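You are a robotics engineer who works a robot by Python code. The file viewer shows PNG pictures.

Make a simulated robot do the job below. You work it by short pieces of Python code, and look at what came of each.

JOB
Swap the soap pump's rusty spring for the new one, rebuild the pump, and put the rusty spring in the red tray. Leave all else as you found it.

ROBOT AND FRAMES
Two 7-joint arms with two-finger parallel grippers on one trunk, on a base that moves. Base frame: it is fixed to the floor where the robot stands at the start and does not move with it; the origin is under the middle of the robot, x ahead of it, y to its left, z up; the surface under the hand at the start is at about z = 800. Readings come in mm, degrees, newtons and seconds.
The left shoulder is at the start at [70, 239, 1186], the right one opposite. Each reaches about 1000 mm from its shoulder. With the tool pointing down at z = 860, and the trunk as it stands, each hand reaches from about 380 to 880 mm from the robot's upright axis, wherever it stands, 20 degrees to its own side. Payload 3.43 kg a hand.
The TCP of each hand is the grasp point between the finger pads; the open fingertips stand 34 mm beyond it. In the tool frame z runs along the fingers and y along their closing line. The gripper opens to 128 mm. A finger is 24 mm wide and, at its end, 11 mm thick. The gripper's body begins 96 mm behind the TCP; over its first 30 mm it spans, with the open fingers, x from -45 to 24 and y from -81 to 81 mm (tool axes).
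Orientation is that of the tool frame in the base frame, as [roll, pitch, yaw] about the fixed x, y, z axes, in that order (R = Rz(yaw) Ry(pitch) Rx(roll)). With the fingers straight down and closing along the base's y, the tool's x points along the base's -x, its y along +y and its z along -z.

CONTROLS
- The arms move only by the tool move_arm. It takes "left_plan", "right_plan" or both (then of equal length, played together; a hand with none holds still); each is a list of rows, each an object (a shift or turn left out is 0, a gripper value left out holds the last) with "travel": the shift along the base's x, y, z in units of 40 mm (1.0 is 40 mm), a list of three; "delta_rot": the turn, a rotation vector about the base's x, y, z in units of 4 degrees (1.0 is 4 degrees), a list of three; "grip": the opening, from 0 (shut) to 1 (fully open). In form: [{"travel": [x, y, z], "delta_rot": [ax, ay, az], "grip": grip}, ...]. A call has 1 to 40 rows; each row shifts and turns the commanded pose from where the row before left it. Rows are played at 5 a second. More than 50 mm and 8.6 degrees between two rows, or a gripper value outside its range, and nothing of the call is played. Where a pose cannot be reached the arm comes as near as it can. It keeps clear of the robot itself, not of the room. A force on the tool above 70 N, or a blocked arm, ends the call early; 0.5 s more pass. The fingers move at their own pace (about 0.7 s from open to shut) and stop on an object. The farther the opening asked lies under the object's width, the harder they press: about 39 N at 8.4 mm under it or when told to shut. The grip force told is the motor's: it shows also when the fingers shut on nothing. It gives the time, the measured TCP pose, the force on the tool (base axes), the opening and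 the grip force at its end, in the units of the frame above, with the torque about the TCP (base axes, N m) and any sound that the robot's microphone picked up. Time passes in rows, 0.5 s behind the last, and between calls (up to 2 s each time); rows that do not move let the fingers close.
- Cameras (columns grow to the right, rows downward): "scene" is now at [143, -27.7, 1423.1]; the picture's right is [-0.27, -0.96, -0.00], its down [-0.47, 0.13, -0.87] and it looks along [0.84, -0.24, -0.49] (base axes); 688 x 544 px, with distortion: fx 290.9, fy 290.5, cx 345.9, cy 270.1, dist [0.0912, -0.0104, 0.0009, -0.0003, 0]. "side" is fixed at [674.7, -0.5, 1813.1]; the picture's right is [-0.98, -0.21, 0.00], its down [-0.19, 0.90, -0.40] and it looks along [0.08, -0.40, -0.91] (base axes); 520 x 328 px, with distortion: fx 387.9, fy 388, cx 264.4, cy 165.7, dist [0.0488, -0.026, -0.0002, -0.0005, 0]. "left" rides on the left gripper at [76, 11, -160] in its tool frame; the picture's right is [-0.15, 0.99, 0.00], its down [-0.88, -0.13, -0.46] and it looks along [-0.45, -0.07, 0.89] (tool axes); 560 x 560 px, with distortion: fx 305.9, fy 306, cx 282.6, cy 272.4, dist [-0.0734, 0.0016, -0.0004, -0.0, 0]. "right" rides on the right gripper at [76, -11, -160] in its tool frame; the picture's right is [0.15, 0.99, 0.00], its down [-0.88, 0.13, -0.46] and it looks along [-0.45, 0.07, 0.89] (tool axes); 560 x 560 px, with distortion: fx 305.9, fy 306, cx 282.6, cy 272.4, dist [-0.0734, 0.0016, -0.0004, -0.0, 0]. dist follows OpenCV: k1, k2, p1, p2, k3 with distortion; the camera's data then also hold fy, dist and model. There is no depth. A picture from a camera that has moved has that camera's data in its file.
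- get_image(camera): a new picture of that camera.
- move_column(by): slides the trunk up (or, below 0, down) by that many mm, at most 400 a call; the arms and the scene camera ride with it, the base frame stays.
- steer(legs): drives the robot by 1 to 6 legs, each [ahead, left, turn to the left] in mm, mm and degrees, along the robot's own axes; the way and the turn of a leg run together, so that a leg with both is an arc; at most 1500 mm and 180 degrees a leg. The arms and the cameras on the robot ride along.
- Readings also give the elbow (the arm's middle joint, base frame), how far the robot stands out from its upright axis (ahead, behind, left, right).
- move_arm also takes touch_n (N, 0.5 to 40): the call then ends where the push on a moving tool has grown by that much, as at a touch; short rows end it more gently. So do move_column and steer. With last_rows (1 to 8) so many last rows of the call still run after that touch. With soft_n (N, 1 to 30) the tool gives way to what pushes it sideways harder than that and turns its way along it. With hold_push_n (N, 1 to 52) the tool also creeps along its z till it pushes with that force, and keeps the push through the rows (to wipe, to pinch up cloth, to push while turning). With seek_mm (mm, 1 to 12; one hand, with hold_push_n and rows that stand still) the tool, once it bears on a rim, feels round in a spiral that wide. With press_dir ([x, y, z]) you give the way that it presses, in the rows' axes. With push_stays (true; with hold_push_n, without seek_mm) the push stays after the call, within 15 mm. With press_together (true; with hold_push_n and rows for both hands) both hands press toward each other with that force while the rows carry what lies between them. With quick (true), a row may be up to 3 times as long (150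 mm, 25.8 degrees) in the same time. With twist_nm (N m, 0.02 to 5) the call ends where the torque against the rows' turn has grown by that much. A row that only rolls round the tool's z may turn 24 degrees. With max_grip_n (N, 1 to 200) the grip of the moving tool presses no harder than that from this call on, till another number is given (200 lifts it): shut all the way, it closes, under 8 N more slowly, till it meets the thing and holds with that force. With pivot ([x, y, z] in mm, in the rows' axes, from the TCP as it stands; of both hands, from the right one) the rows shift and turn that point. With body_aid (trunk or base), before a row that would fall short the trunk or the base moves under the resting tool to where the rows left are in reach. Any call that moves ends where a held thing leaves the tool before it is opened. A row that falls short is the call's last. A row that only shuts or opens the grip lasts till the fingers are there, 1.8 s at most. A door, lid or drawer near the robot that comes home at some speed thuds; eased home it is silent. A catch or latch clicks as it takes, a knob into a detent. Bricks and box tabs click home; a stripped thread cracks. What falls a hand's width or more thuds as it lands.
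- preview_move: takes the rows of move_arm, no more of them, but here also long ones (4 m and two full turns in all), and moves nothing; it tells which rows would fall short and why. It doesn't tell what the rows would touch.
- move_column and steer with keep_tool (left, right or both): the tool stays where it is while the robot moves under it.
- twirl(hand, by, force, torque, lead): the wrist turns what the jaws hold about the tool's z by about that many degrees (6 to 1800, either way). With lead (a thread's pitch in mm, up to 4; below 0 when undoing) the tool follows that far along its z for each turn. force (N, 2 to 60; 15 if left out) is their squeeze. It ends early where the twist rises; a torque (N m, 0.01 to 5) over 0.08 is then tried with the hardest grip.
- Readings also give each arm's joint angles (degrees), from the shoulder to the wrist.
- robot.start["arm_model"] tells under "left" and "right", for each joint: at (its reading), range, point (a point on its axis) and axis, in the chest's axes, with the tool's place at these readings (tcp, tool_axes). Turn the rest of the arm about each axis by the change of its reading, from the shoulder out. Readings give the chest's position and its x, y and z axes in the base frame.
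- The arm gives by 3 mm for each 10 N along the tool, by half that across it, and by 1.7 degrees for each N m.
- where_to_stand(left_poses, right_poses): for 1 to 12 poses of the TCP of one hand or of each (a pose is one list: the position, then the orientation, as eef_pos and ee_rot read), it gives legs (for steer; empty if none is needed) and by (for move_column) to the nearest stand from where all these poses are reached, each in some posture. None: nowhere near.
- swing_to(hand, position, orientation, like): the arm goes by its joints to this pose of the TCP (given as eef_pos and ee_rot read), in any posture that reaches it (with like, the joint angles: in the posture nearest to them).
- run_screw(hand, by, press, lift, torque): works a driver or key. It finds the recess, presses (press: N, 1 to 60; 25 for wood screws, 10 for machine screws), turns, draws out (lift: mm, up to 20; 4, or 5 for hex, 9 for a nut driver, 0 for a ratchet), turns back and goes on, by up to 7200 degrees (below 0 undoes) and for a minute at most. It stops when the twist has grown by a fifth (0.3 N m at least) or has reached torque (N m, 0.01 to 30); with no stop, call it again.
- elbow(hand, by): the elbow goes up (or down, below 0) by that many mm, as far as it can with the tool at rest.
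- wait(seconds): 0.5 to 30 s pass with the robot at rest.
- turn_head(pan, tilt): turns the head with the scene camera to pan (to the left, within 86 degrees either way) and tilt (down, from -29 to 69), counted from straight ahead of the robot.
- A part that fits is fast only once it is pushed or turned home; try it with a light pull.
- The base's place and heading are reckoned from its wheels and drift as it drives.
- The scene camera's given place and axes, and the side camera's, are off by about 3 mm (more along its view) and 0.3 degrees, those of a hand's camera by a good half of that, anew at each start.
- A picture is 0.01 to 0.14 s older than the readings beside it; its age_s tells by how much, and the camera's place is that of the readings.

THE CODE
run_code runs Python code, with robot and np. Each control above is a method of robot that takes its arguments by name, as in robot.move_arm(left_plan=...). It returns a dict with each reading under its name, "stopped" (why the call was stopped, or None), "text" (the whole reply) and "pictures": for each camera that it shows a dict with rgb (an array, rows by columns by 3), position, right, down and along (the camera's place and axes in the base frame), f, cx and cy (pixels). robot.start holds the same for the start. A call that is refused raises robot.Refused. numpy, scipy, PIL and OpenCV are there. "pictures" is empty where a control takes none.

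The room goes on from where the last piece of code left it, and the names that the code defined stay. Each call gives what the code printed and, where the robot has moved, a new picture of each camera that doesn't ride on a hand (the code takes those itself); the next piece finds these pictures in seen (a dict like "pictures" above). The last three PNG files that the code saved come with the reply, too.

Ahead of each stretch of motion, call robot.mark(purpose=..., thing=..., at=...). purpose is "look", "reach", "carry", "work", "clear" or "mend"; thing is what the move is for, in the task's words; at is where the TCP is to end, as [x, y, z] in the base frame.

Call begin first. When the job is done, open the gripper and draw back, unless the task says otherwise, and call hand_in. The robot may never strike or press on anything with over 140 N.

Request:
begin()

```text
The code runs in /workdir/runs/start0.
clock: 0.0
left_eef_pos: [646.1, -24.5, 1100.5]
left_ee_rot: [179.9, -0.1, -180.0]
left_contact_force: [0.3, -0.4, -0.6]
left_wrist_torque: [-0.03, -0.03, -0.02]
left_opening: 128.1
left_finger_force: 0.1
left_joint angles: [98.5, 8.5, -78.9, 75.8, -84.9, 103.8, -111.2]
left_elbow: [490.4, 273.0, 1255.1]
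right_eef_pos: [500.1, -521.7, 1135.0]
right_ee_rot: [179.9, -0.2, 180.0]
right_contact_force: [0.0, 0.1, 1.1]
right_wrist_torque: [-0.05, -0.02, 0.0]
right_opening: 128.1
right_finger_force: 0.1
right_joint angles: [-17.0, 121.8, 17.7, 100.7, 119.4, -82.7, 18.5]
right_elbow: [168.0, -597.6, 1399.5]
trunk travel left (down, up): [-666.0, 274.0]
robot x, y, heading: [1.6, -2.4, -0.1]
stands out: [697.0, 299.0, 345.0, 684.0]
chest position: [4.8, -2.0, 1185.1]
chest axes: [[1.0, 0.0, -0.0039], [0.0, 1.0, 0.0019], [0.0039, -0.0019, 1.0]]
head pan, tilt: [-16.0, 28.8]
at 0 s; pictures: scene, side
```

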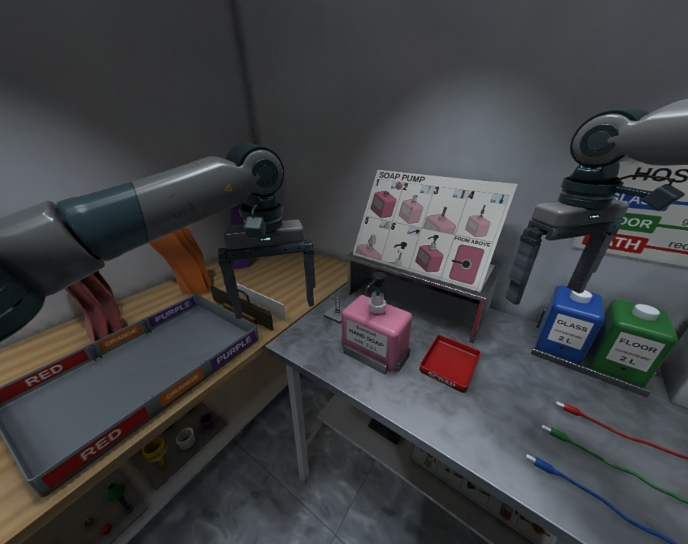

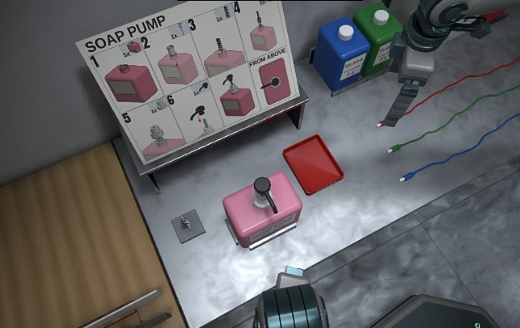

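```python
from PIL import Image
import cv2
print(robot.start.keys())
print(robot.start['arm_model'])
P={}
for c in ['scene','side','left','right']:
    r=robot.get_image(camera=c)
    P[c]=r['pictures'][c]
    print(c,{k:v for k,v in P[c].items() if k!='rgb'})
def save(img,name,box=None,s=1):
    if box: img=img[box[1]:box[3],box[0]:box[2]]
    if s!=1: img=cv2.resize(img,None,fx=s,fy=s,interpolation=cv2.INTER_CUBIC)
    Image.fromarray(img).save(name)
save(P['scene']['rgb'],'a.png',(310,160,530,400),4)
save(P['side']['rgb'],'b.png',(60,0,360,270),4)
save(np.hstack([P['left']['rgb'],P['right']['rgb']]),'c.png')
```

```text
dict_keys(['stopped', 'text', 'clock', 'left_eef_pos', 'left_ee_rot', 'left_contact_force', 'left_wrist_torque', 'left_opening', 'left_finger_force', 'left_joint angles', 'left_elbow', 'right_eef_pos', 'right_ee_rot', 'right_contact_force', 'right_wrist_torque', 'right_opening', 'right_finger_force', 'right_joint angles', 'right_elbow', 'trunk travel left (down, up)', 'robot x, y, heading', 'stands out', 'chest position', 'chest axes', 'head pan, tilt', 'pictures', 'arm_model'])
{'left': {'at': [98.46, 8.48, -78.93, 75.83, -84.85, 103.81, -111.22], 'range': [[-66.0, 170.0], [-23.0, 147.0], [-147.0, 147.0], [2.0, 144.0], [-164.0, 164.0], [-115.0, 115.0], [-172.0, 172.0]], 'point': [[65.4, 165.6, 0.3], [65.4, 241.7, 0.2], [191.0, 260.7, 19.3], [487.9, 273.3, 71.0], [555.7, 188.3, 100.3], [635.7, -18.7, 156.0], [636.1, -18.9, 101.0]], 'axis': [[0.0, -1.0, 0.0019], [-0.151, 0.0019, 0.9885], [-0.9777, -0.1478, -0.1491], [0.1762, -0.1918, -0.9655], [-0.3499, 0.9046, -0.2435], [0.9322, 0.362, 0.0053], [-0.0068, 0.0028, 1.0]], 'slides': [False, False, False, False, False, False, False], 'tcp': [637.3, -19.4, -80.0], 'tool_axes': [[-1.0, 0.0, -0.0068], [0.0, 1.0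, -0.0028], [0.0068, -0.0028, -1.0]]}, 'right': {'at': [-17.03, 121.75, 17.67, 100.68, 119.39, -82.67, 18.49], 'range': [[-66.0, 170.0], [-23.0, 147.0], [-147.0, 147.0], [2.0, 144.0], [-164.0, 164.0], [-115.0, 115.0], [-172.0, 172.0]], 'point': [[65.4, -161.0, 0.9], [65.4, -237.2, 1.1], [84.9, -346.3, 66.0], [162.8, -595.8, 216.6], [275.0, -588.2, 219.6], [490.5, -516.3, 191.6], [490.9, -516.5, 136.6]], 'axis': [[0.0, -1.0, 0.0019], [-0.9573, 0.0006, 0.2892], [0.1522, -0.8494, 0.5054], [-0.0563, 0.5031, 0.8624], [0.9415, 0.3143, -0.1219], [0.3172, -0.9483, 0.0048], [0.0069, -0.0027, -1.0]], 'slides': [False, False, False, False, False, False, False], 'tcp': [492.1, -516.9, -44.4], 'tool_axes': [[-1.0, -0.0002, -0.0069], [-0.0002, 1.0, -0.0027], [0.0069, -0.0027, -1.0]]}}
scene {'position': array([ 143. ,  -27.7, 1423.1]), 'right': array([-2.748e-01, -9.615e-01, -8.000e-04]), 'down': array([-0.4663,  0.134 , -0.8744]), 'along': array([ 0.8409, -0.24  , -0.4851]), 'f': 290.9, 'cx': 345.9, 'cy': 270.1, 'fy': 290.5, 'dist': array([ 0.0912, -0.0104,  0.0009, -0.0003,  0.    ]), 'model': 'radial', 'age_s': 0.026}
side {'position': array([ 6.7470e+02, -5.0000e-01,  1.8131e+03]), 'right': array([-0.9786, -0.2058,  0.    ]), 'down': array([-0.1883,  0.895 , -0.4044]), 'along': array([ 0.0832, -0.3957, -0.9146]), 'f': 387.9, 'cx': 264.4, 'cy': 165.7, 'fy': 388.0, 'dist': array([ 0.0488, -0.026 , -0.0002, -0.0005,  0.    ]), 'model': 'radial', 'age_s': 0.059}
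left {'position': array([ 570.9,  -11.2, 1260.7]), 'right': array([0.1482, 0.9889, 0.0025]), 'down': array([ 0.8806, -0.1331,  0.4549]), 'along': array([ 0.4502, -0.0653, -0.8906]), 'f': 305.9, 'cx': 282.6, 'cy': 272.4, 'fy': 306.0, 'dist': array([-0.0734,  0.0016, -0.0004, -0.    ,  0.    ]), 'model': 'radial', 'age_s': 0.053}
right {'position': array([ 424.9, -533.7, 1294.7]), 'right': array([-1.476e-01,  9.891e-01,  7.000e-04]), 'down': array([0.8813, 0.1311, 0.454 ]), 'along': array([ 0.449 ,  0.0676, -0.891 ]), 'f': 305.9, 'cx': 282.6, 'cy': 272.4, 'fy': 306.0, 'dist': array([-0.0734,  0.0016, -0.0004, -0.    ,  0.    ]), 'model': 'radial', 'age_s': 0.034}
at 0 s; pictures: a.png, b.png, c.png
```

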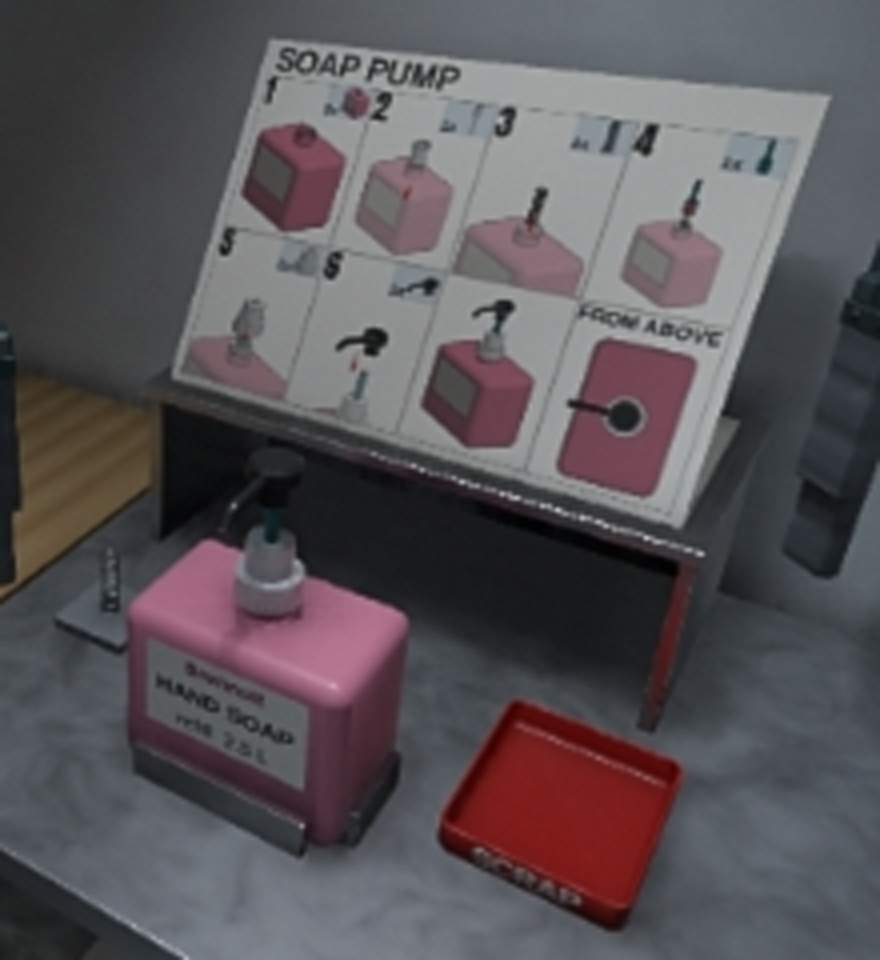

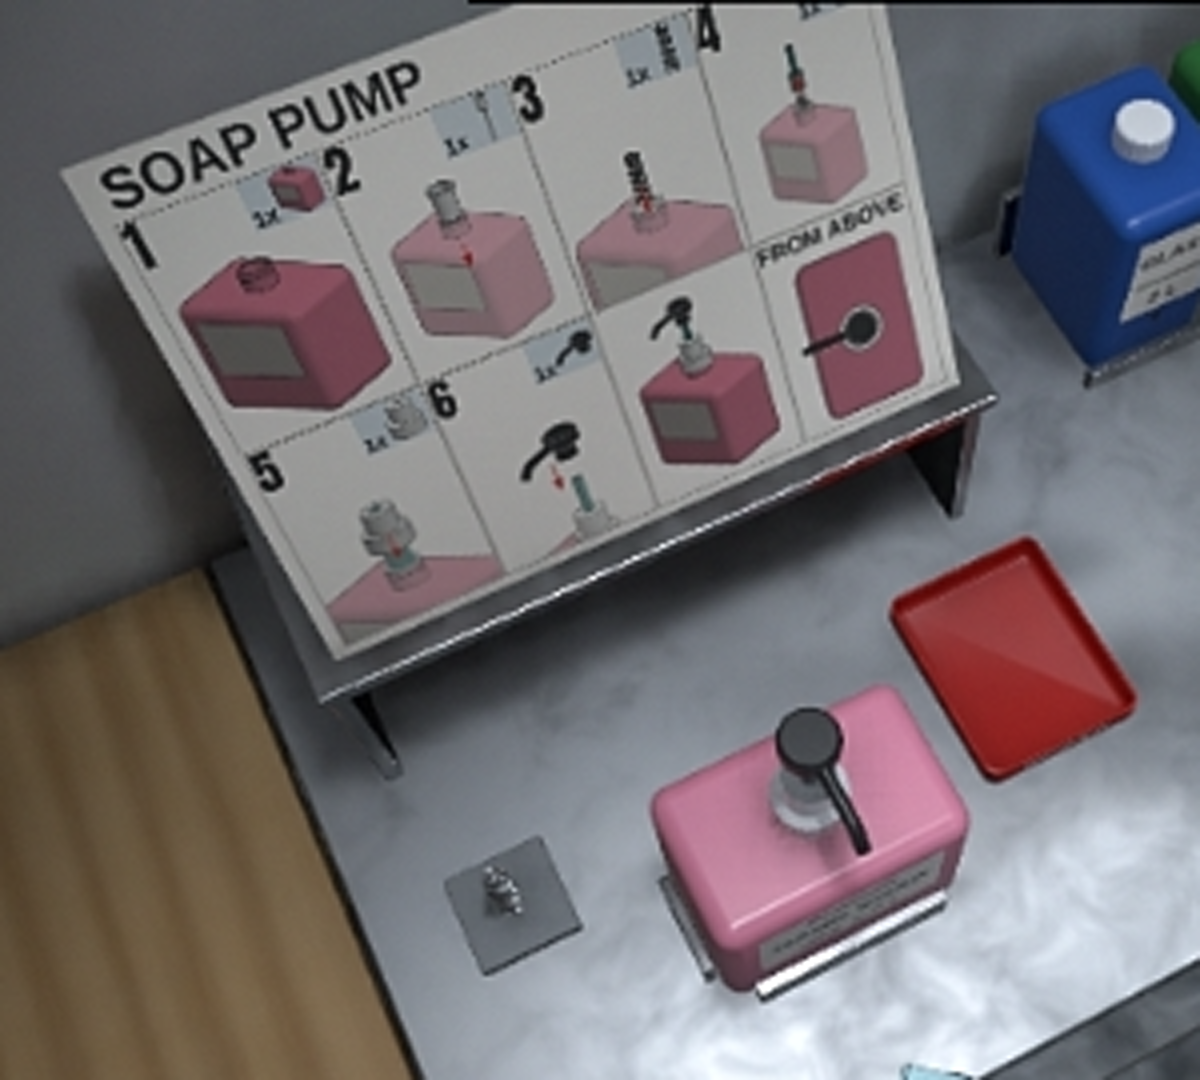

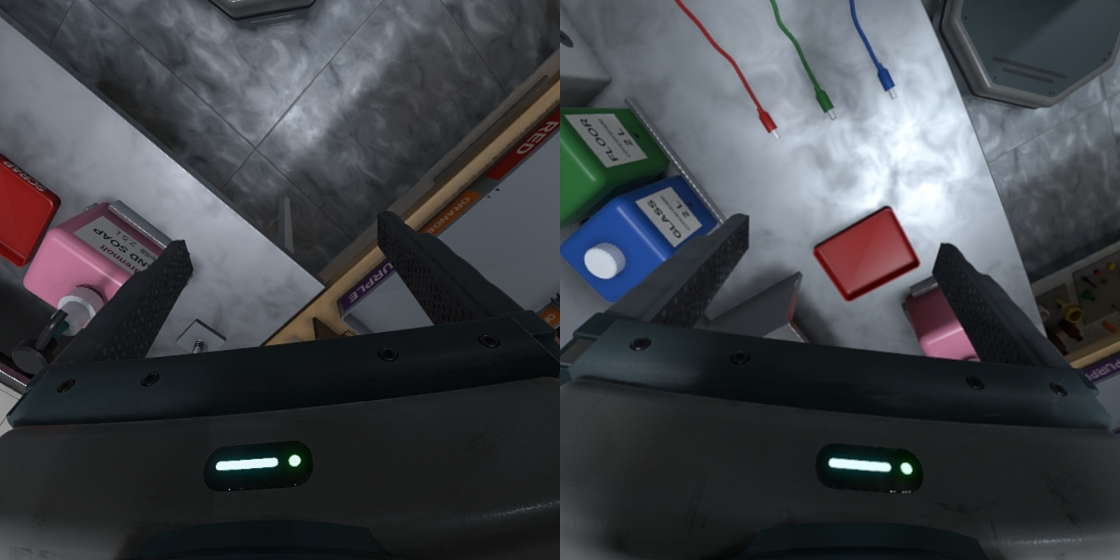

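```python
from scipy.spatial.transform import Rotation as Rot
def KD(c): return np.array([[c['f'],0,c['cx']],[0,c.get('fy',c['f']),c['cy']],[0,0,1.]]),np.array(c['dist'],float)
def RC(c):
    M=np.array([c['right'],c['down'],c['along']],float)
    U,_,V=np.linalg.svd(M); return U@V
def ray(c,uv):
    K,D=KD(c)
    p=cv2.undistortPointsIter(np.array([[uv]],float),K,D,None,None,(cv2.TERM_CRITERIA_COUNT|cv2.TERM_CRITERIA_EPS,100,1e-9))[0,0]
    d=RC(c).T@np.array([p[0],p[1],1.]); return np.array(c['position'],float),d/np.linalg.norm(d)
def proj(c,X):
    K,D=KD(c); X=np.atleast_2d(np.array(X,float))
    Y=(X-c['position'])@RC(c).T
    return cv2.projectPoints(Y,np.zeros(3),np.zeros(3),K,D)[0][:,0].squeeze()
def onz(c,uv,z):
    o,d=ray(c,uv); return o+d*(z-o[2])/d[2]
def tri(*obs):
    A=np.zeros((3,3));b=np.zeros(3);R=[ray(c,uv) for c,uv in obs]
    for o,d in R:
        M=np.eye(3)-np.outer(d,d);A+=M;b+=M@o
    X=np.linalg.solve(A,b)
    return X.round(1),[round(float(np.linalg.norm(np.cross(X-o,d))),1) for o,d in R]
def shot(c,n=1):
    ps=[robot.get_image(camera=c)['pictures'][c] for i in range(n)]
    p=dict(ps[-1]); p['rgb']=np.mean([q['rgb'].astype(float) for q in ps],0).round().astype(np.uint8); return p
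def zoom(img,box,s,gam=1.0,grid=10):
    im=img[box[1]:box[3],box[0]:box[2]]
    im=cv2.resize(im,None,fx=s,fy=s,interpolation=cv2.INTER_CUBIC)
    im=(255*(im/255.)**gam).astype(np.uint8).copy()
    if grid:
        for u in range((box[0]//grid+1)*grid,box[2],grid):
            x=int((u-box[0]+.5)*s); cv2.line(im,(x,0),(x,8),(255,255,0),1); cv2.putText(im,str(u),(x-12,20),0,.38,(255,255,0),1)
        for v in range((box[1]//grid+1)*grid,box[3],grid):
            y=int((v-box[1]+.5)*s); cv2.line(im,(0,y),(8,y),(255,255,0),1); cv2.putText(im,str(v),(10,y+4),0,.38,(255,255,0),1)
    return im
def unz(box,s,x,y): return (box[0]+(x+.5)/s-.5, box[1]+(y+.5)/s-.5)
S0={c:shot(c,6) for c in ['scene','side','left','right']}
print(robot.get_image(camera='side')['text'])
def rect(img,q,W=1400,H=900):
    M=cv2.getPerspectiveTransform(np.float32(q),np.float32([[0,0],[W,0],[W,H],[0,H]]))
    return cv2.warpPerspective(img,M,(W,H),flags=cv2.INTER_LANCZOS4)
save(np.clip(rect(S0['side']['rgb'],[[75,42],[274,-22],[300,96],[144,165]])*1.5,0,255).astype(np.uint8),'a.png')
save(zoom(S0['scene']['rgb'],(315,260,425,380),9,.7),'b.png')
save(zoom(S0['side']['rgb'],(160,160,320,265),8,.8),'c.png')
```

```text
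taken
at 0 s; pictures: a.png, b.png, c.png
```

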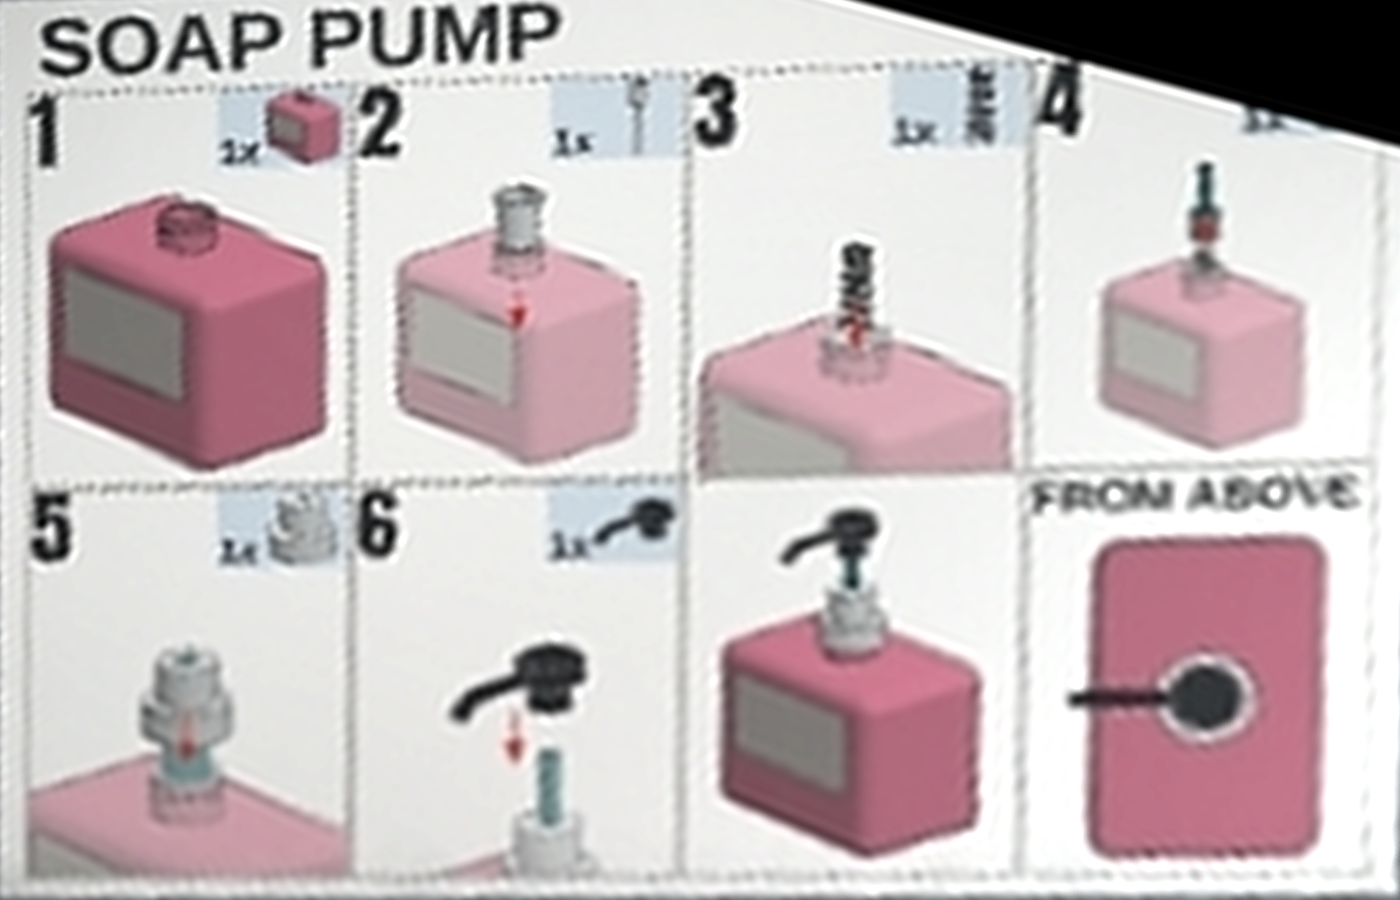

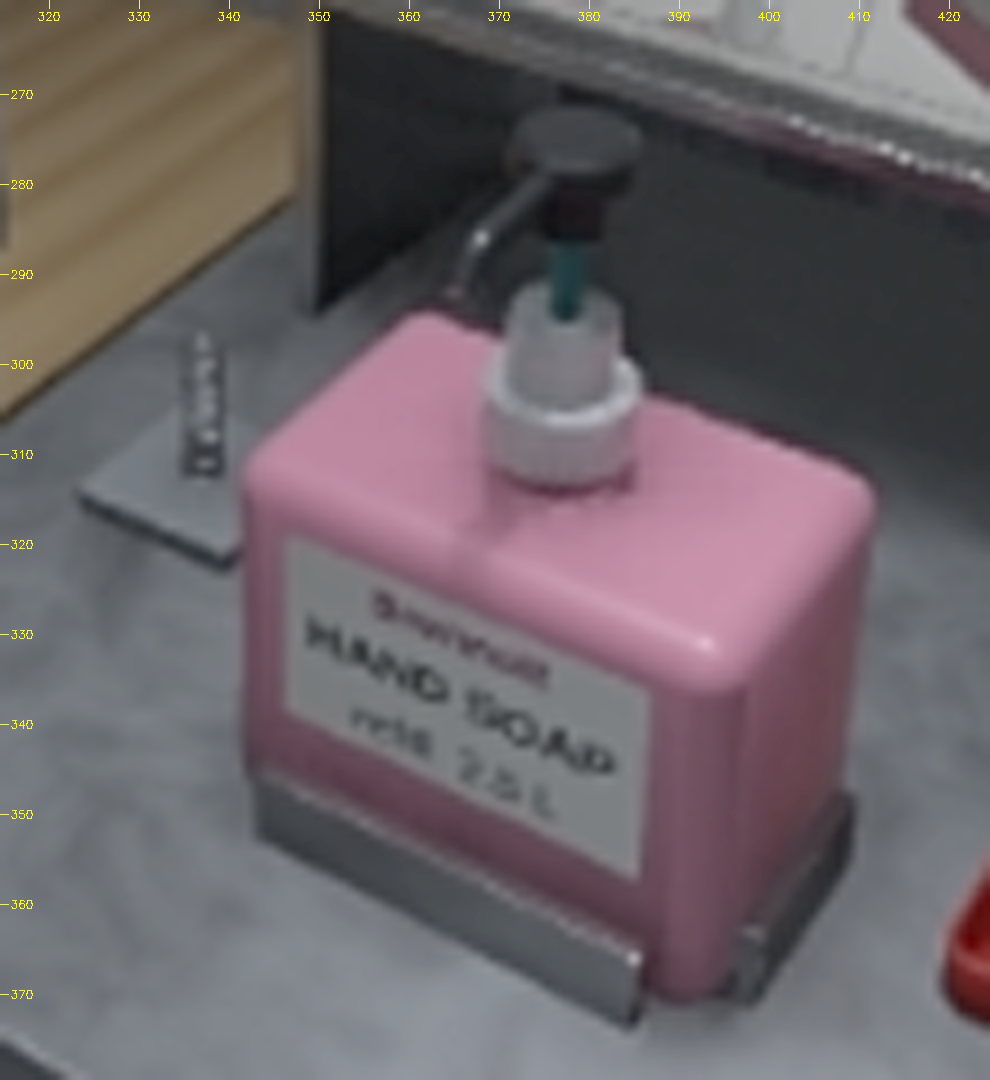

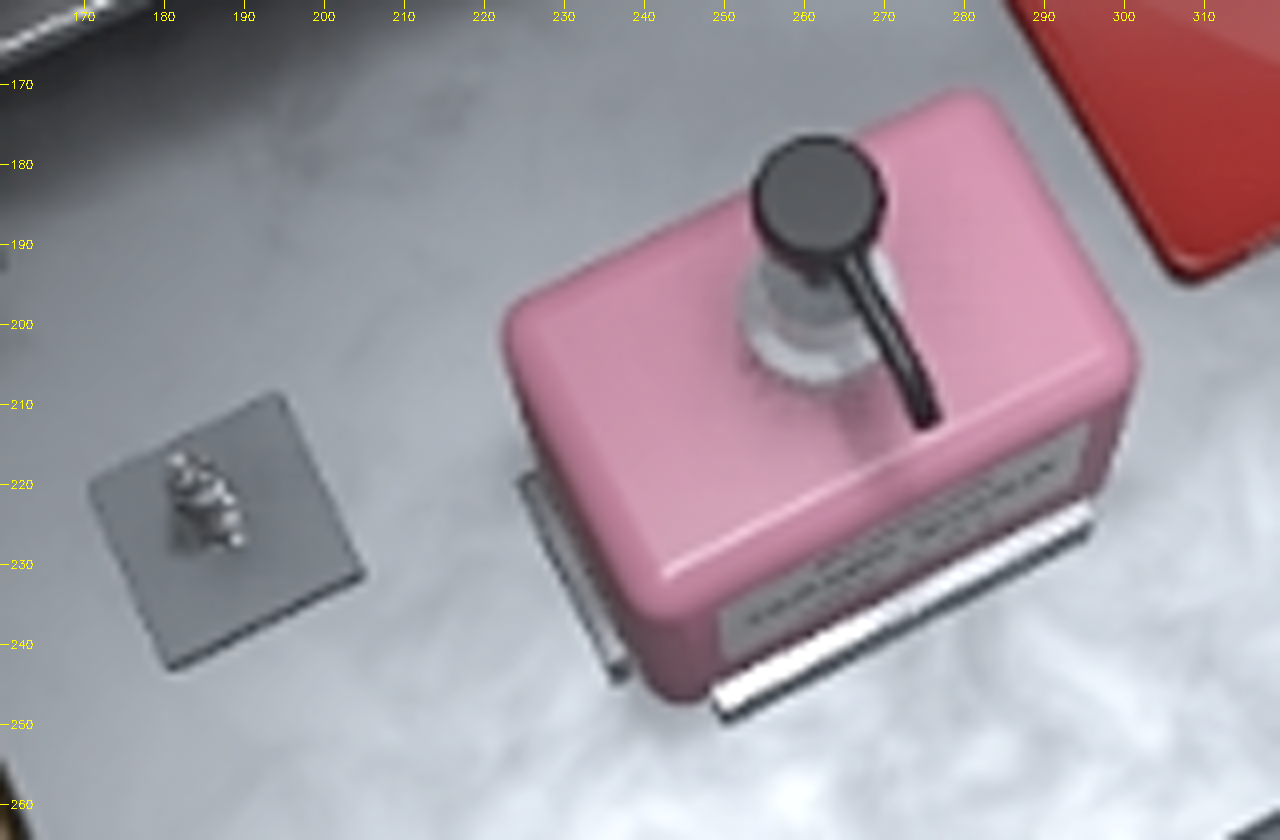

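```python
sc,sd=S0['scene'],S0['side']
A=lambda x,y:(sc,unz((315,260),9,x,y)); B=lambda x,y:(sd,unz((160,160),8,x,y))
print('head top',tri(A(574,140),B(818,195)))
print('nozzle tip',tri(A(455,298),B(927,422)))
print('spring top',tri(A(203,343),B(183,466)))
print('spring bot',tri(A(205,468),B(226,530)))
print('plate corner FL',tri(A(77,490),B(171,667)))
print('plate corner FR',tri(A(226,562),B(366,570)))
print('rail R',tri(A(636,1030),B(1090,538)))
print('rail L',tri(A(256,836),B(725,724)))
save(zoom(S0['left']['rgb'],(0,190,240,400),5,.6),'a.png')
save(zoom(S0['side']['rgb'],(100,80,420,328),4,.8,20),'b.png')
save(zoom(S0['scene']['rgb'],(250,150,570,450),4,.7,20),'c.png')
```

```text
head top (array([ 741.1, -286.4, 1050.5]), [1.7, 1.7])
nozzle tip (array([ 701.6, -237.6, 1030.7]), [1.8, 1.8])
spring top (array([ 933. , -225. ,  866.1]), [2.8, 2.8])
spring bot (array([ 927.5, -221.8,  812.1]), [1.0, 1.0])
plate corner FL (array([ 932.9, -174.2,  808.3]), [2.2, 2.2])
plate corner FR (array([ 880.5, -218.7,  804.5]), [2.1, 2.1])
rail R (array([ 648.3, -282. ,  796.2]), [0.8, 0.8])
rail L (array([ 754.1, -195.2,  796.3]), [2.1, 2.1])
at 0 s; pictures: a.png, b.png, c.png
```

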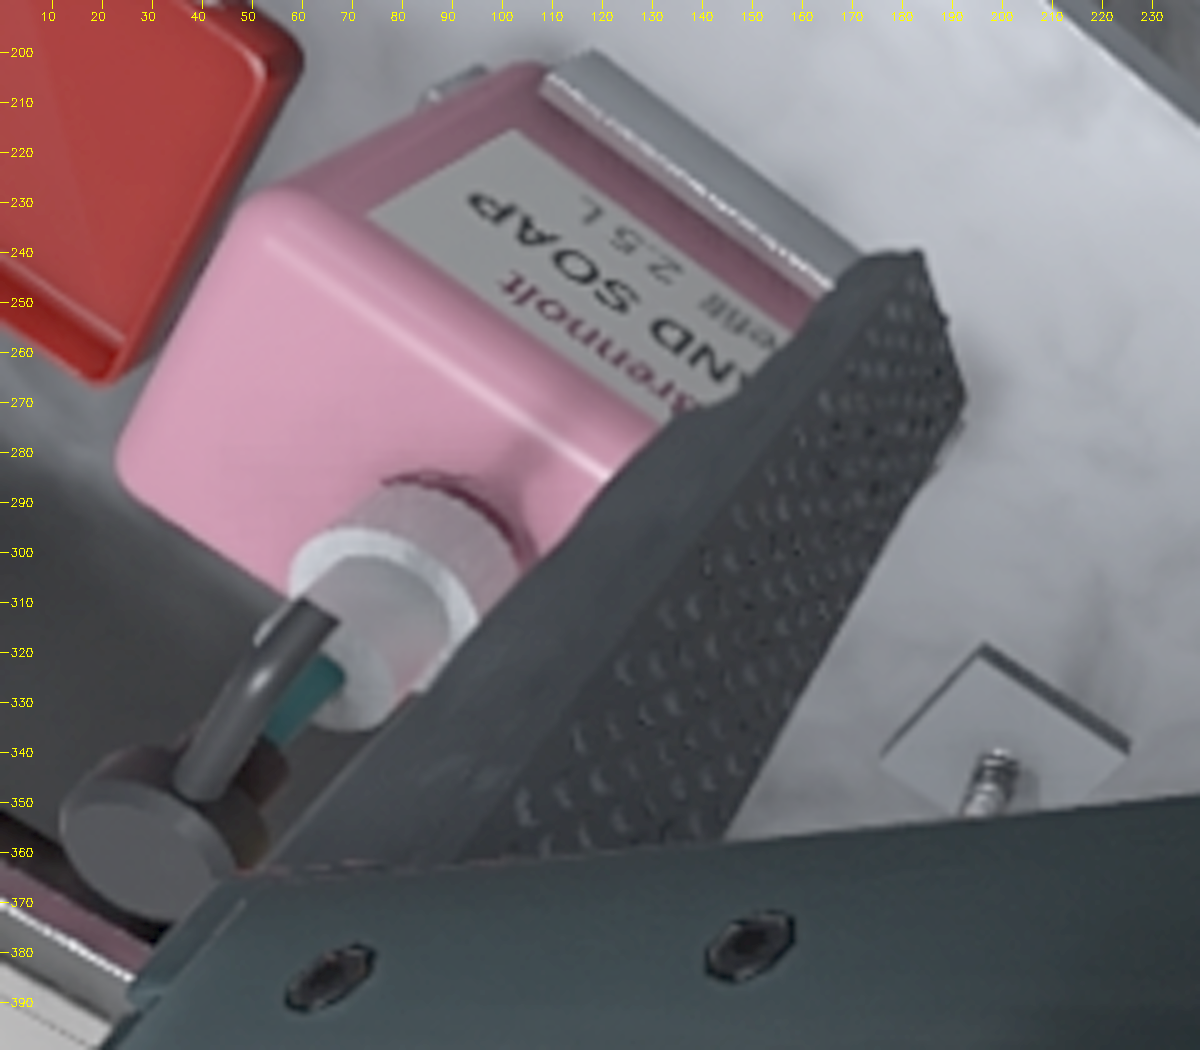

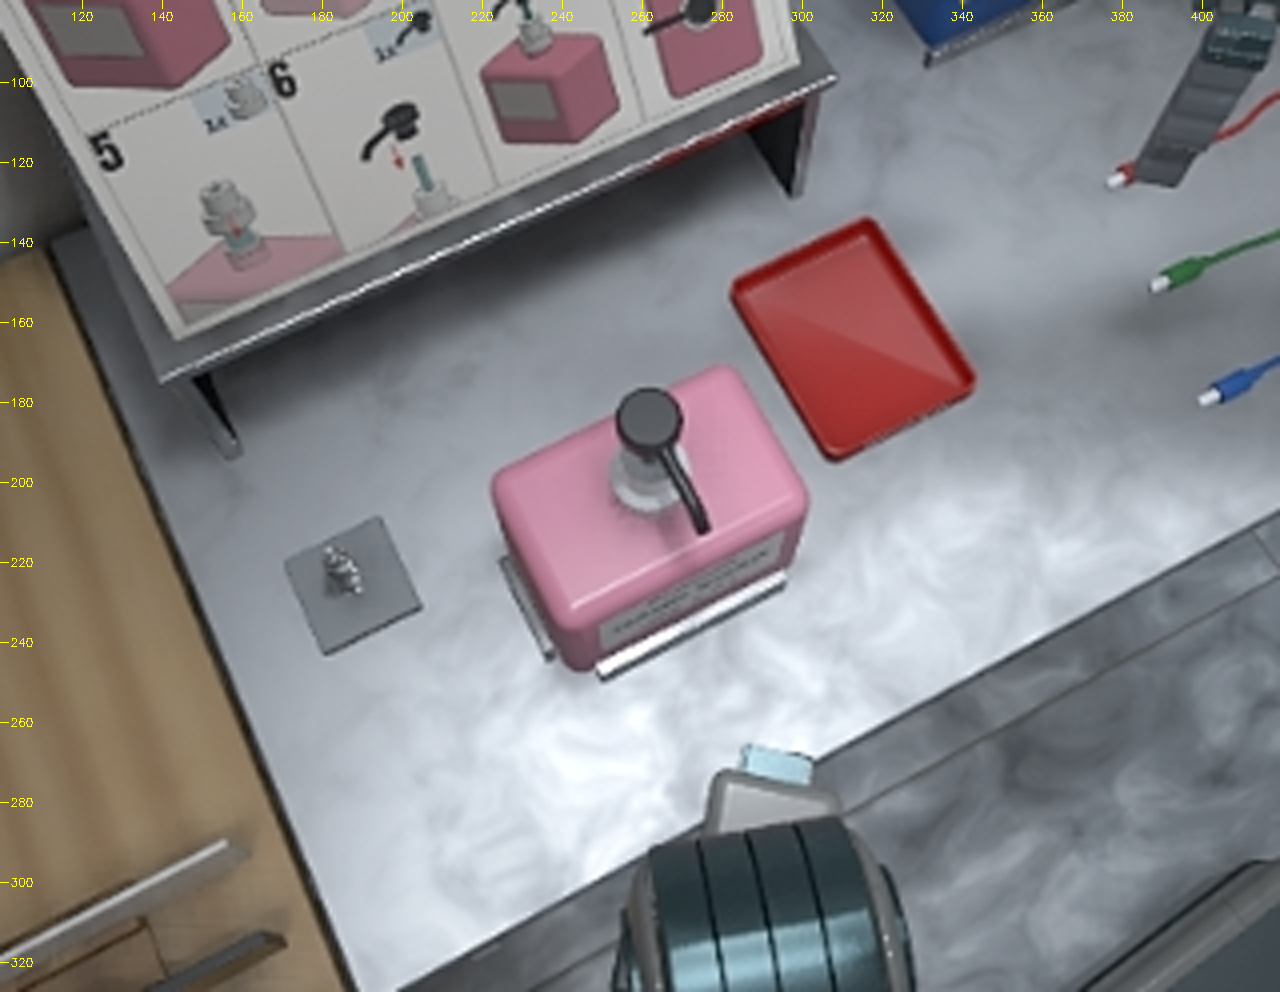

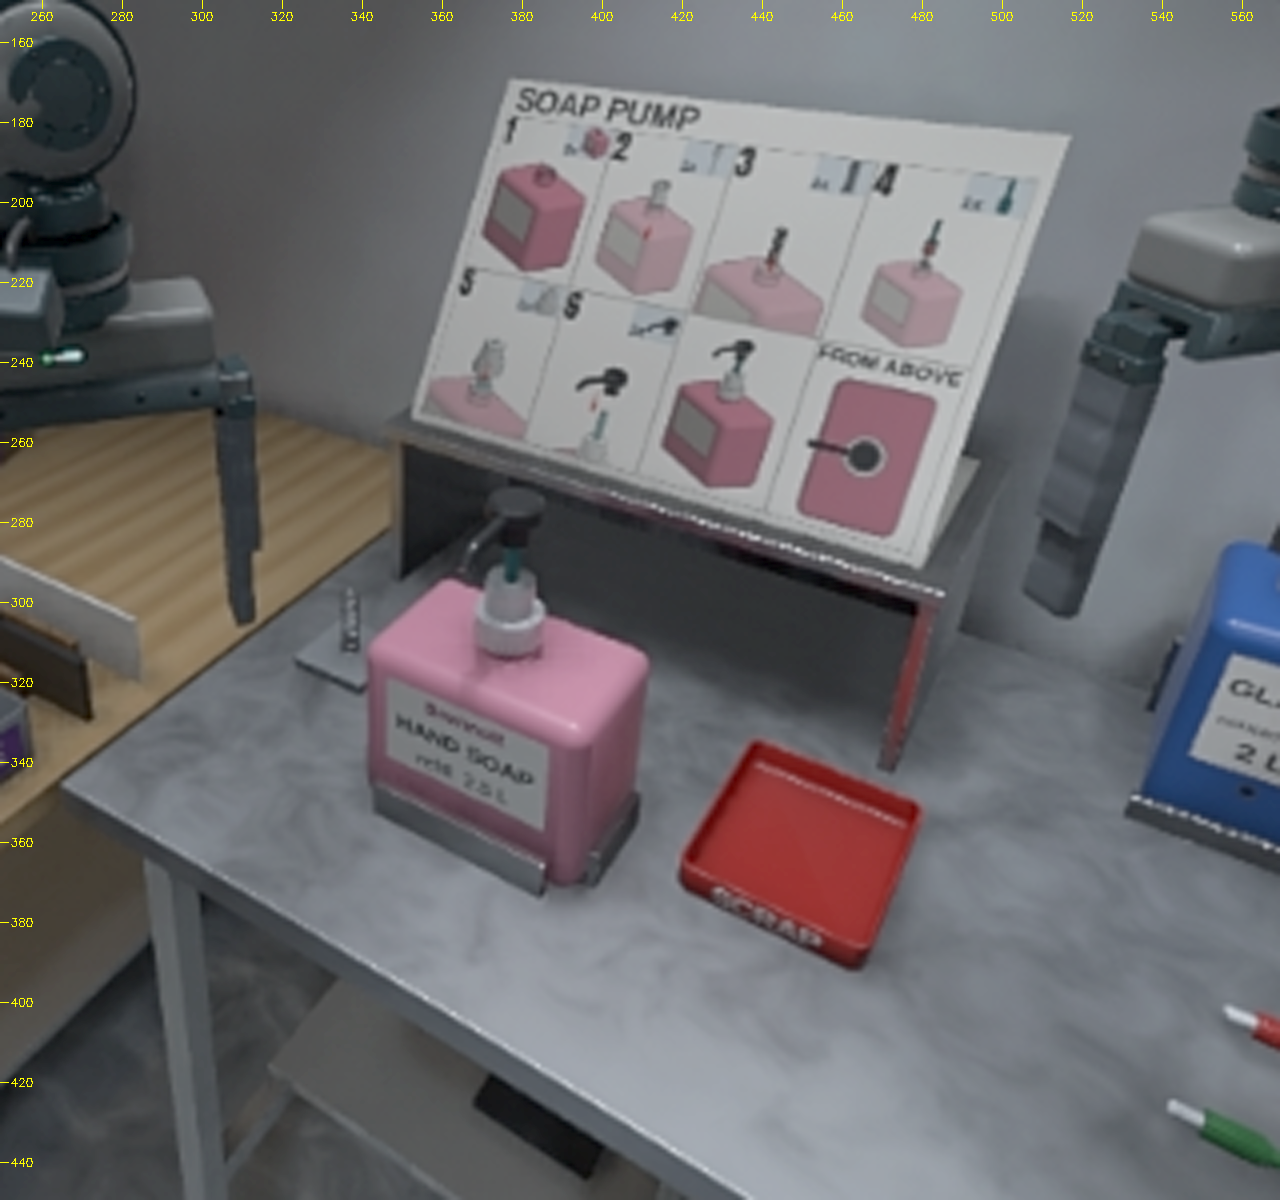

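```python
A=lambda x,y:(sc,unz((250,150),4,x,y)); B=lambda x,y:(sd,unz((100,80),4,x,y)); L=lambda x,y:(S0['left'],unz((0,190),5,x,y))
e1=onz(*B(400,990),800); e2=onz(*B(1278,512),800)
d=e1-e2; ang=np.degrees(np.arctan2(d[1],d[0])); print(e1,e2,ang)
U=np.array([np.cos(np.radians(ang)),np.sin(np.radians(ang)),0]); N=np.array([U[1],-U[0],0])
def un(X): X=np.array(X); return np.round([X@U,X@N,X[2]],1)
def rep(n,*o):
    X,e=tri(*o); print(n,X,e,'un',un(X)); return X
print('edge',un(e1),un(e2))
print('corner',un(onz(*A(63,786),800)), un(onz(S0['left'],(325,288),800)))
print('wood edge',un(onz(S0['left'],(559,80),800)),un(onz(S0['left'],(330,290),800)),un(onz(sc,(40,543),800)),un(onz(*B(50,250),800)))
rep('head top',(sc,unz((315,260),9,574,140)),(sd,unz((160,160),8,818,195)),L(143,853))
rep('shelf FR',A(943,594),B(836,78))
rep('shelf FL',A(386,430),B(162,380))
rep('leg R',A(887,771),B(795,197))
rep('sheet TL',A(509,79),(sd,(75,42)))
rep('sheet BL',A(412,418),B(180,340))
rep('sheet BR',A(921,567),B(799,63))
rep('tray BL',A(757,741),B(730,288))
rep('tray BR',A(921,801),B(872,216))
rep('tray FR',A(865,950),B(977,378))
rep('tray FL',A(680,865),B(832,459))
rep('stem base',(sc,unz((315,260),9,566,312)),L(322,675))
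rep('spring base',(sc,unz((315,260),9,205,468)),(sd,unz((160,160),8,226,530)),L(998,765))
print('base edge', [un(onz(S0['right'],p,250)) for p in [(382,40),(412,96),(490,106)]],[onz(S0['right'],p,250).round() for p in [(382,40),(412,96),(490,106)]])
save(zoom(sc['rgb'],(0,100,344,544),3,.7,20),'a.png')
```

```text
[831.59076415   6.5730582  800.        ] [ 331.33762574 -403.63289096  800.        ] 39.35164138448171
edge [647.2 522.2 800. ] [3.000e-01 5.222e+02 8.000e+02]
corner [664.2 515.6 800. ] [668.3 517.6 800. ]
wood edge [677.5  62.4 800. ] [677.7 514.6 800. ] [625.   35.5 800. ] [ 673.5 1096.7  800. ]
head top [ 739.1 -286.7 1050.3] [2.7, 2.3, 3.2] un [ 389.7  690.3 1050.3]
shelf FR [ 678.8 -573.   967.3] [0.2, 0.2] un [161.6 873.5 967.3]
shelf FL [1035.  -284.5  961.5] [1.4, 1.4] un [619.9 876.3 961.5]
leg R [ 692.7 -579.5  795.2] [0.2, 0.2] un [168.2 887.3 795.2]
sheet TL [1123.2 -420.5 1237.2] [2.3, 2.3] un [ 601.9 1037.4 1237.2]
sheet BL [1028.  -306.6  973.7] [1.6, 1.6] un [600.5 888.9 973.7]
sheet BR [ 704.1 -574.8  973. ] [0.7, 0.7] un [180.  890.9 973. ]
tray BL [ 724.6 -485.2  818.2] [0.9, 0.9] un [252.7 834.6 818.2]
tray BR [ 635.3 -557.7  825.1] [0.9, 0.9] un [137.6 834.1 825.1]
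tray FR [ 544.7 -450.1  816.4] [1.9, 1.9] un [135.8 693.4 816.4]
tray FL [ 632.9 -372.3  816.3] [0.2, 0.2] un [253.3 689.2 816.3]
stem base [ 733.4 -281.8  996.2] [0.7, 0.7] un [388.4 682.9 996.2]
spring base [ 926.4 -222.3  810.6] [2.3, 1.6, 3.3] un [575.4 759.3 810.6]
base edge [array([-49.4, 324.4, 250. ]), array([131.4, 304.7, 250. ]), array([278.1,  91.2, 250. ])] [array([ 167., -282.,  250.]), array([ 295., -152.,  250.]), array([273., 106., 250.])]
at 0 s; pictures: a.png
```

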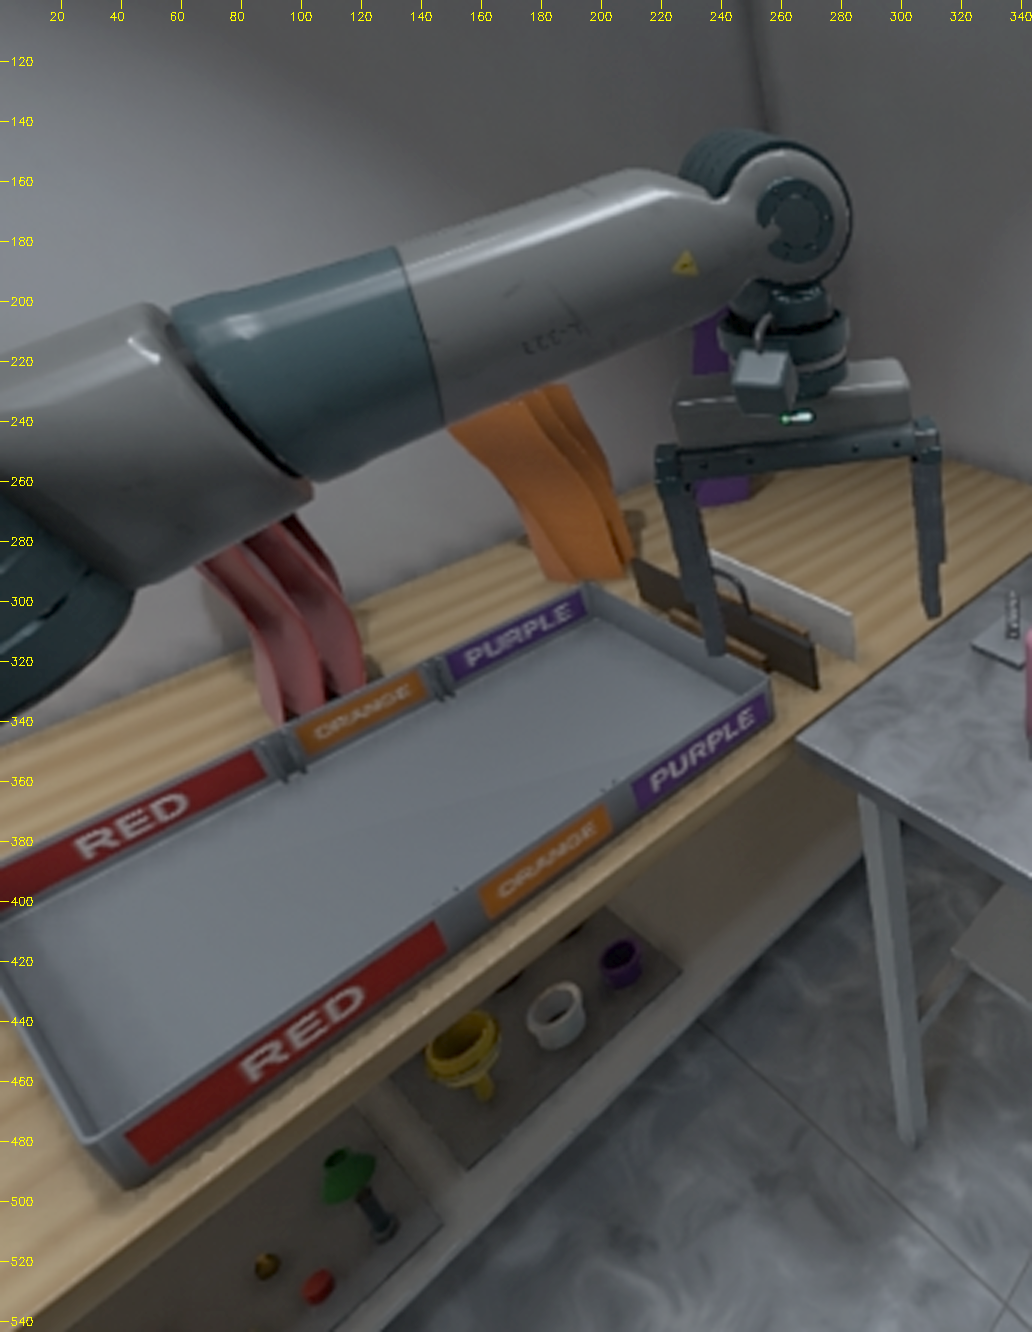

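```python
from scipy.optimize import least_squares
AM=robot.start['arm_model']; Z=np.array([0,0,1.])
def W(u,n,z): return u*U+n*N+z*Z
def fk(h,q,chest):
    m=AM[h]; R=np.eye(3); t=np.zeros(3); pts=[]
    for i in range(7):
        p=np.array(m['point'][i]); a=np.array(m['axis'][i]); a=a/np.linalg.norm(a)
        pts.append(R@p+t+chest)
        Ri=Rot.from_rotvec(a*np.radians(q[i]-m['at'][i])).as_matrix()
        t=R@(p-Ri@p)+t; R=R@Ri
    return R@np.array(m['tcp'])+t+chest, R@np.array(m['tool_axes']).T, pts
def ik(h,p,R,chest,q0):
    rg=np.array(AM[h]['range']); q0=np.clip(np.array(q0,float),rg[:,0]+1,rg[:,1]-1)
    def f(q):
        pp,RR,_=fk(h,q,chest)
        return np.r_[pp-p,300*Rot.from_matrix(RR@R.T).as_rotvec(),.03*(q-q0)]
    s=least_squares(f,q0,bounds=(rg[:,0],rg[:,1]))
    return s.x.round(0),np.abs(s.fun[:6]).max().round(1),fk(h,s.x,chest)[2][3].round()
def Rdown(az):  # tool down, camera (tool x) toward azimuth az
    x=np.array([np.cos(np.radians(az)),np.sin(np.radians(az)),0]); z=-Z
    return np.array([x,np.cross(z,x),z]).T
def Rside(az,pitch=0): # tool z toward azimuth az, pitched down, camera below
    h=np.array([np.cos(np.radians(az)),np.sin(np.radians(az)),0]); c,s=np.cos(np.radians(pitch)),np.sin(np.radians(pitch))
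    z=h*c-Z*s; x=-Z*c-h*s
    return np.array([x,np.cross(z,x),z]).T
def rpy(R): return Rot.from_matrix(R).as_euler('xyz',degrees=True)
azN=ang-90
for base in [(180,30),(220,50)]:
    ch=np.array([4.8+base[0],-2+base[1],1185.1]); print(base)
    q=AM['left']['at']
    for nm,p,R in [('pre',W(389,590,1045),Rside(azN)),('head',W(389,686,1043),Rside(azN)),('up',W(389,686,1085),Rside(azN)),('wait',W(520,520,1080),Rside(azN-35,20))]:
        r=ik('left',p,R,ch,q); q=r[0]; print(' L',nm,r,un(r[2]))
    for az in [180,azN+180]:
      q=AM['right']['at']
      for nm,p in [('over',W(389,686,1110)),('collar',W(389,686,995)),('set',W(230,590,840)),('tray',W(195,762,870)),('spring',W(575,759,875)),('springup',W(575,759,1050))]:
        r=ik('right',p,Rdown(az),ch,q); q=r[0]; print(' R',round(az),nm,r,un(r[2]))
```

```text
(180, 30)
 L pre (array([  26.,   -4.,  -48.,  122., -164.,   52., -172.]), np.float64(39.9), array([455., 214., 812.])) [487.5 123.  812. ]
 L head (array([  33.,  -11.,  -49.,  104., -164.,   43., -172.]), np.float64(40.7), array([496., 166., 848.])) [488.8 186.1 848. ]
 L up (array([  35.,  -13.,  -47.,  106., -164.,   49., -172.]), np.float64(39.1), array([508., 148., 864.])) [486.7 207.7 864. ]
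 L wait (array([ 108.,   28., -118.,  113., -141.,   -7., -124.]), np.float64(0.0), array([ 626.,  448., 1292.])) [ 768.1   50.5 1292. ]
 R 180 over (array([-34., 143.,  30., 106., 129., -66.,  37.]), np.float64(0.0), array([ 468., -455., 1463.])) [  73.4  648.6 1463. ]
 R 180 collar (array([-44., 143.,  26., 111., 120., -53.,  43.]), np.float64(0.0), array([ 514., -452., 1423.])) [ 110.9  675.4 1423. ]
 R 180 set (array([-59., 123.,  25., 140.,  70., -53.,  79.]), np.float64(0.0), array([ 473., -563., 1287.])) [   8.8  735.3 1287. ]
 R 180 tray (array([-48., 107.,  25., 116.,  90., -63.,  36.]), np.float64(0.0), array([ 371., -615., 1257.])) [-103.1  710.8 1257. ]
 R 180 spring (array([-66., 147.,  40.,  88., 115., -49.,  38.]), np.float64(51.1), array([ 599., -425., 1316.])) [ 193.7  708.5 1316. ]
 R 180 springup (array([-66., 147.,  61.,  76., 113., -77.,  36.]), np.float64(24.2), array([ 598., -418., 1326.])) [ 197.4  702.4 1326. ]
 R 129 over (array([-31., 147.,  24., 106., 134., -62.,  83.]), np.float64(0.0), array([ 465., -431., 1485.])) [  86.3  628.1 1485. ]
 R 129 collar (array([-42., 147.,  21., 111., 124., -48.,  90.]), np.float64(0.0), array([ 515., -432., 1440.])) [ 124.3  660.6 1440. ]
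 R 129 set (array([-58., 124.,  22., 140.,  70., -51., 131.]), np.float64(0.0), array([ 479., -555., 1297.])) [  18.5  732.9 1297. ]
 R 129 tray (array([-46., 108.,  21., 116.,  91., -61.,  87.]), np.float64(0.0), array([ 375., -612., 1267.])) [ -98.1  711.  1267. ]
 R 129 spring (array([-66., 147.,  40.,  88., 115., -49.,  89.]), np.float64(51.0), array([ 599., -425., 1316.])) [ 193.7  708.5 1316. ]
 R 129 springup (array([-66., 147.,  61.,  76., 113., -77.,  87.]), np.float64(24.2), array([ 598., -418., 1326.])) [ 197.4  702.4 1326. ]
(220, 50)
 L pre (array([  24.,   -5.,  -50.,  124., -164.,   54., -172.]), np.float64(55.5), array([485., 223., 808.])) [516.4 135.1 808. ]
 L head (array([  31.,  -12.,  -51.,  106., -164.,   45., -172.]), np.float64(55.5), array([525., 176., 844.])) [517.6 196.8 844. ]
 L up (array([  34.,  -15.,  -49.,  108., -164.,   51., -172.]), np.float64(54.0), array([537., 157., 860.])) [514.8 219.1 860. ]
 L wait (array([  86.,   31.,  -90.,  120., -101.,   20., -172.]), np.float64(0.2), array([ 673.,  484., 1162.])) [ 827.3   52.5 1162. ]
 R 180 over (array([-29., 138.,  28., 113., 126., -67.,  39.]), np.float64(0.0), array([ 473., -463., 1462.])) [  72.2  657.9 1462. ]
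 R 180 collar (array([-40., 138.,  24., 118., 115., -53.,  46.]), np.float64(0.0), array([ 522., -464., 1421.])) [ 109.4  689.8 1421. ]
 R 180 set (array([-55., 115.,  20., 144.,  66., -57.,  77.]), np.float64(1.2), array([ 465., -572., 1271.])) [  -3.1  737.2 1271. ]
 R 180 tray (array([-42.,  95.,  25., 120.,  85., -73.,  33.]), np.float64(0.0), array([ 348., -614., 1207.])) [-120.2  695.4 1207. ]
 R 180 spring (array([-66., 147.,  38.,  89., 115., -50.,  39.]), np.float64(29.9), array([ 638., -405., 1315.])) [ 236.5  717.7 1315. ]
 R 180 springup (array([-66., 147.,  61.,  77., 113., -81.,  37.]), np.float64(0.6), array([ 639., -398., 1326.])) [ 241.8  712.9 1326. ]
 R 129 over (array([-24., 147.,  16., 113., 136., -58.,  81.]), np.float64(0.0), array([ 468., -414., 1506.])) [  99.4  616.9 1506. ]
 R 129 collar (array([-36., 147.,  14., 118., 124., -43.,  89.]), np.float64(0.0), array([ 528., -415., 1463.])) [ 145.1  655.7 1463. ]
 R 129 set (array([-53., 119.,  15., 144.,  65., -53., 130.]), np.float64(1.3), array([ 478., -561., 1291.])) [  13.9  736.9 1291. ]
 R 129 tray (array([-34.,  98.,  14., 120.,  86., -70.,  84.]), np.float64(0.0), array([ 353., -612., 1225.])) [-115.1  697.1 1225. ]
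 R 129 spring (array([-66., 147.,  38.,  89., 115., -50.,  89.]), np.float64(29.8), array([ 638., -405., 1315.])) [ 236.5  717.7 1315. ]
 R 129 springup (array([-66., 147.,  61.,  77., 113., -81.,  87.]), np.float64(0.6), array([ 639., -398., 1326.])) [ 241.8  712.9 1326. ]
at 0 s; pictures: none, as the robot has not moved
```

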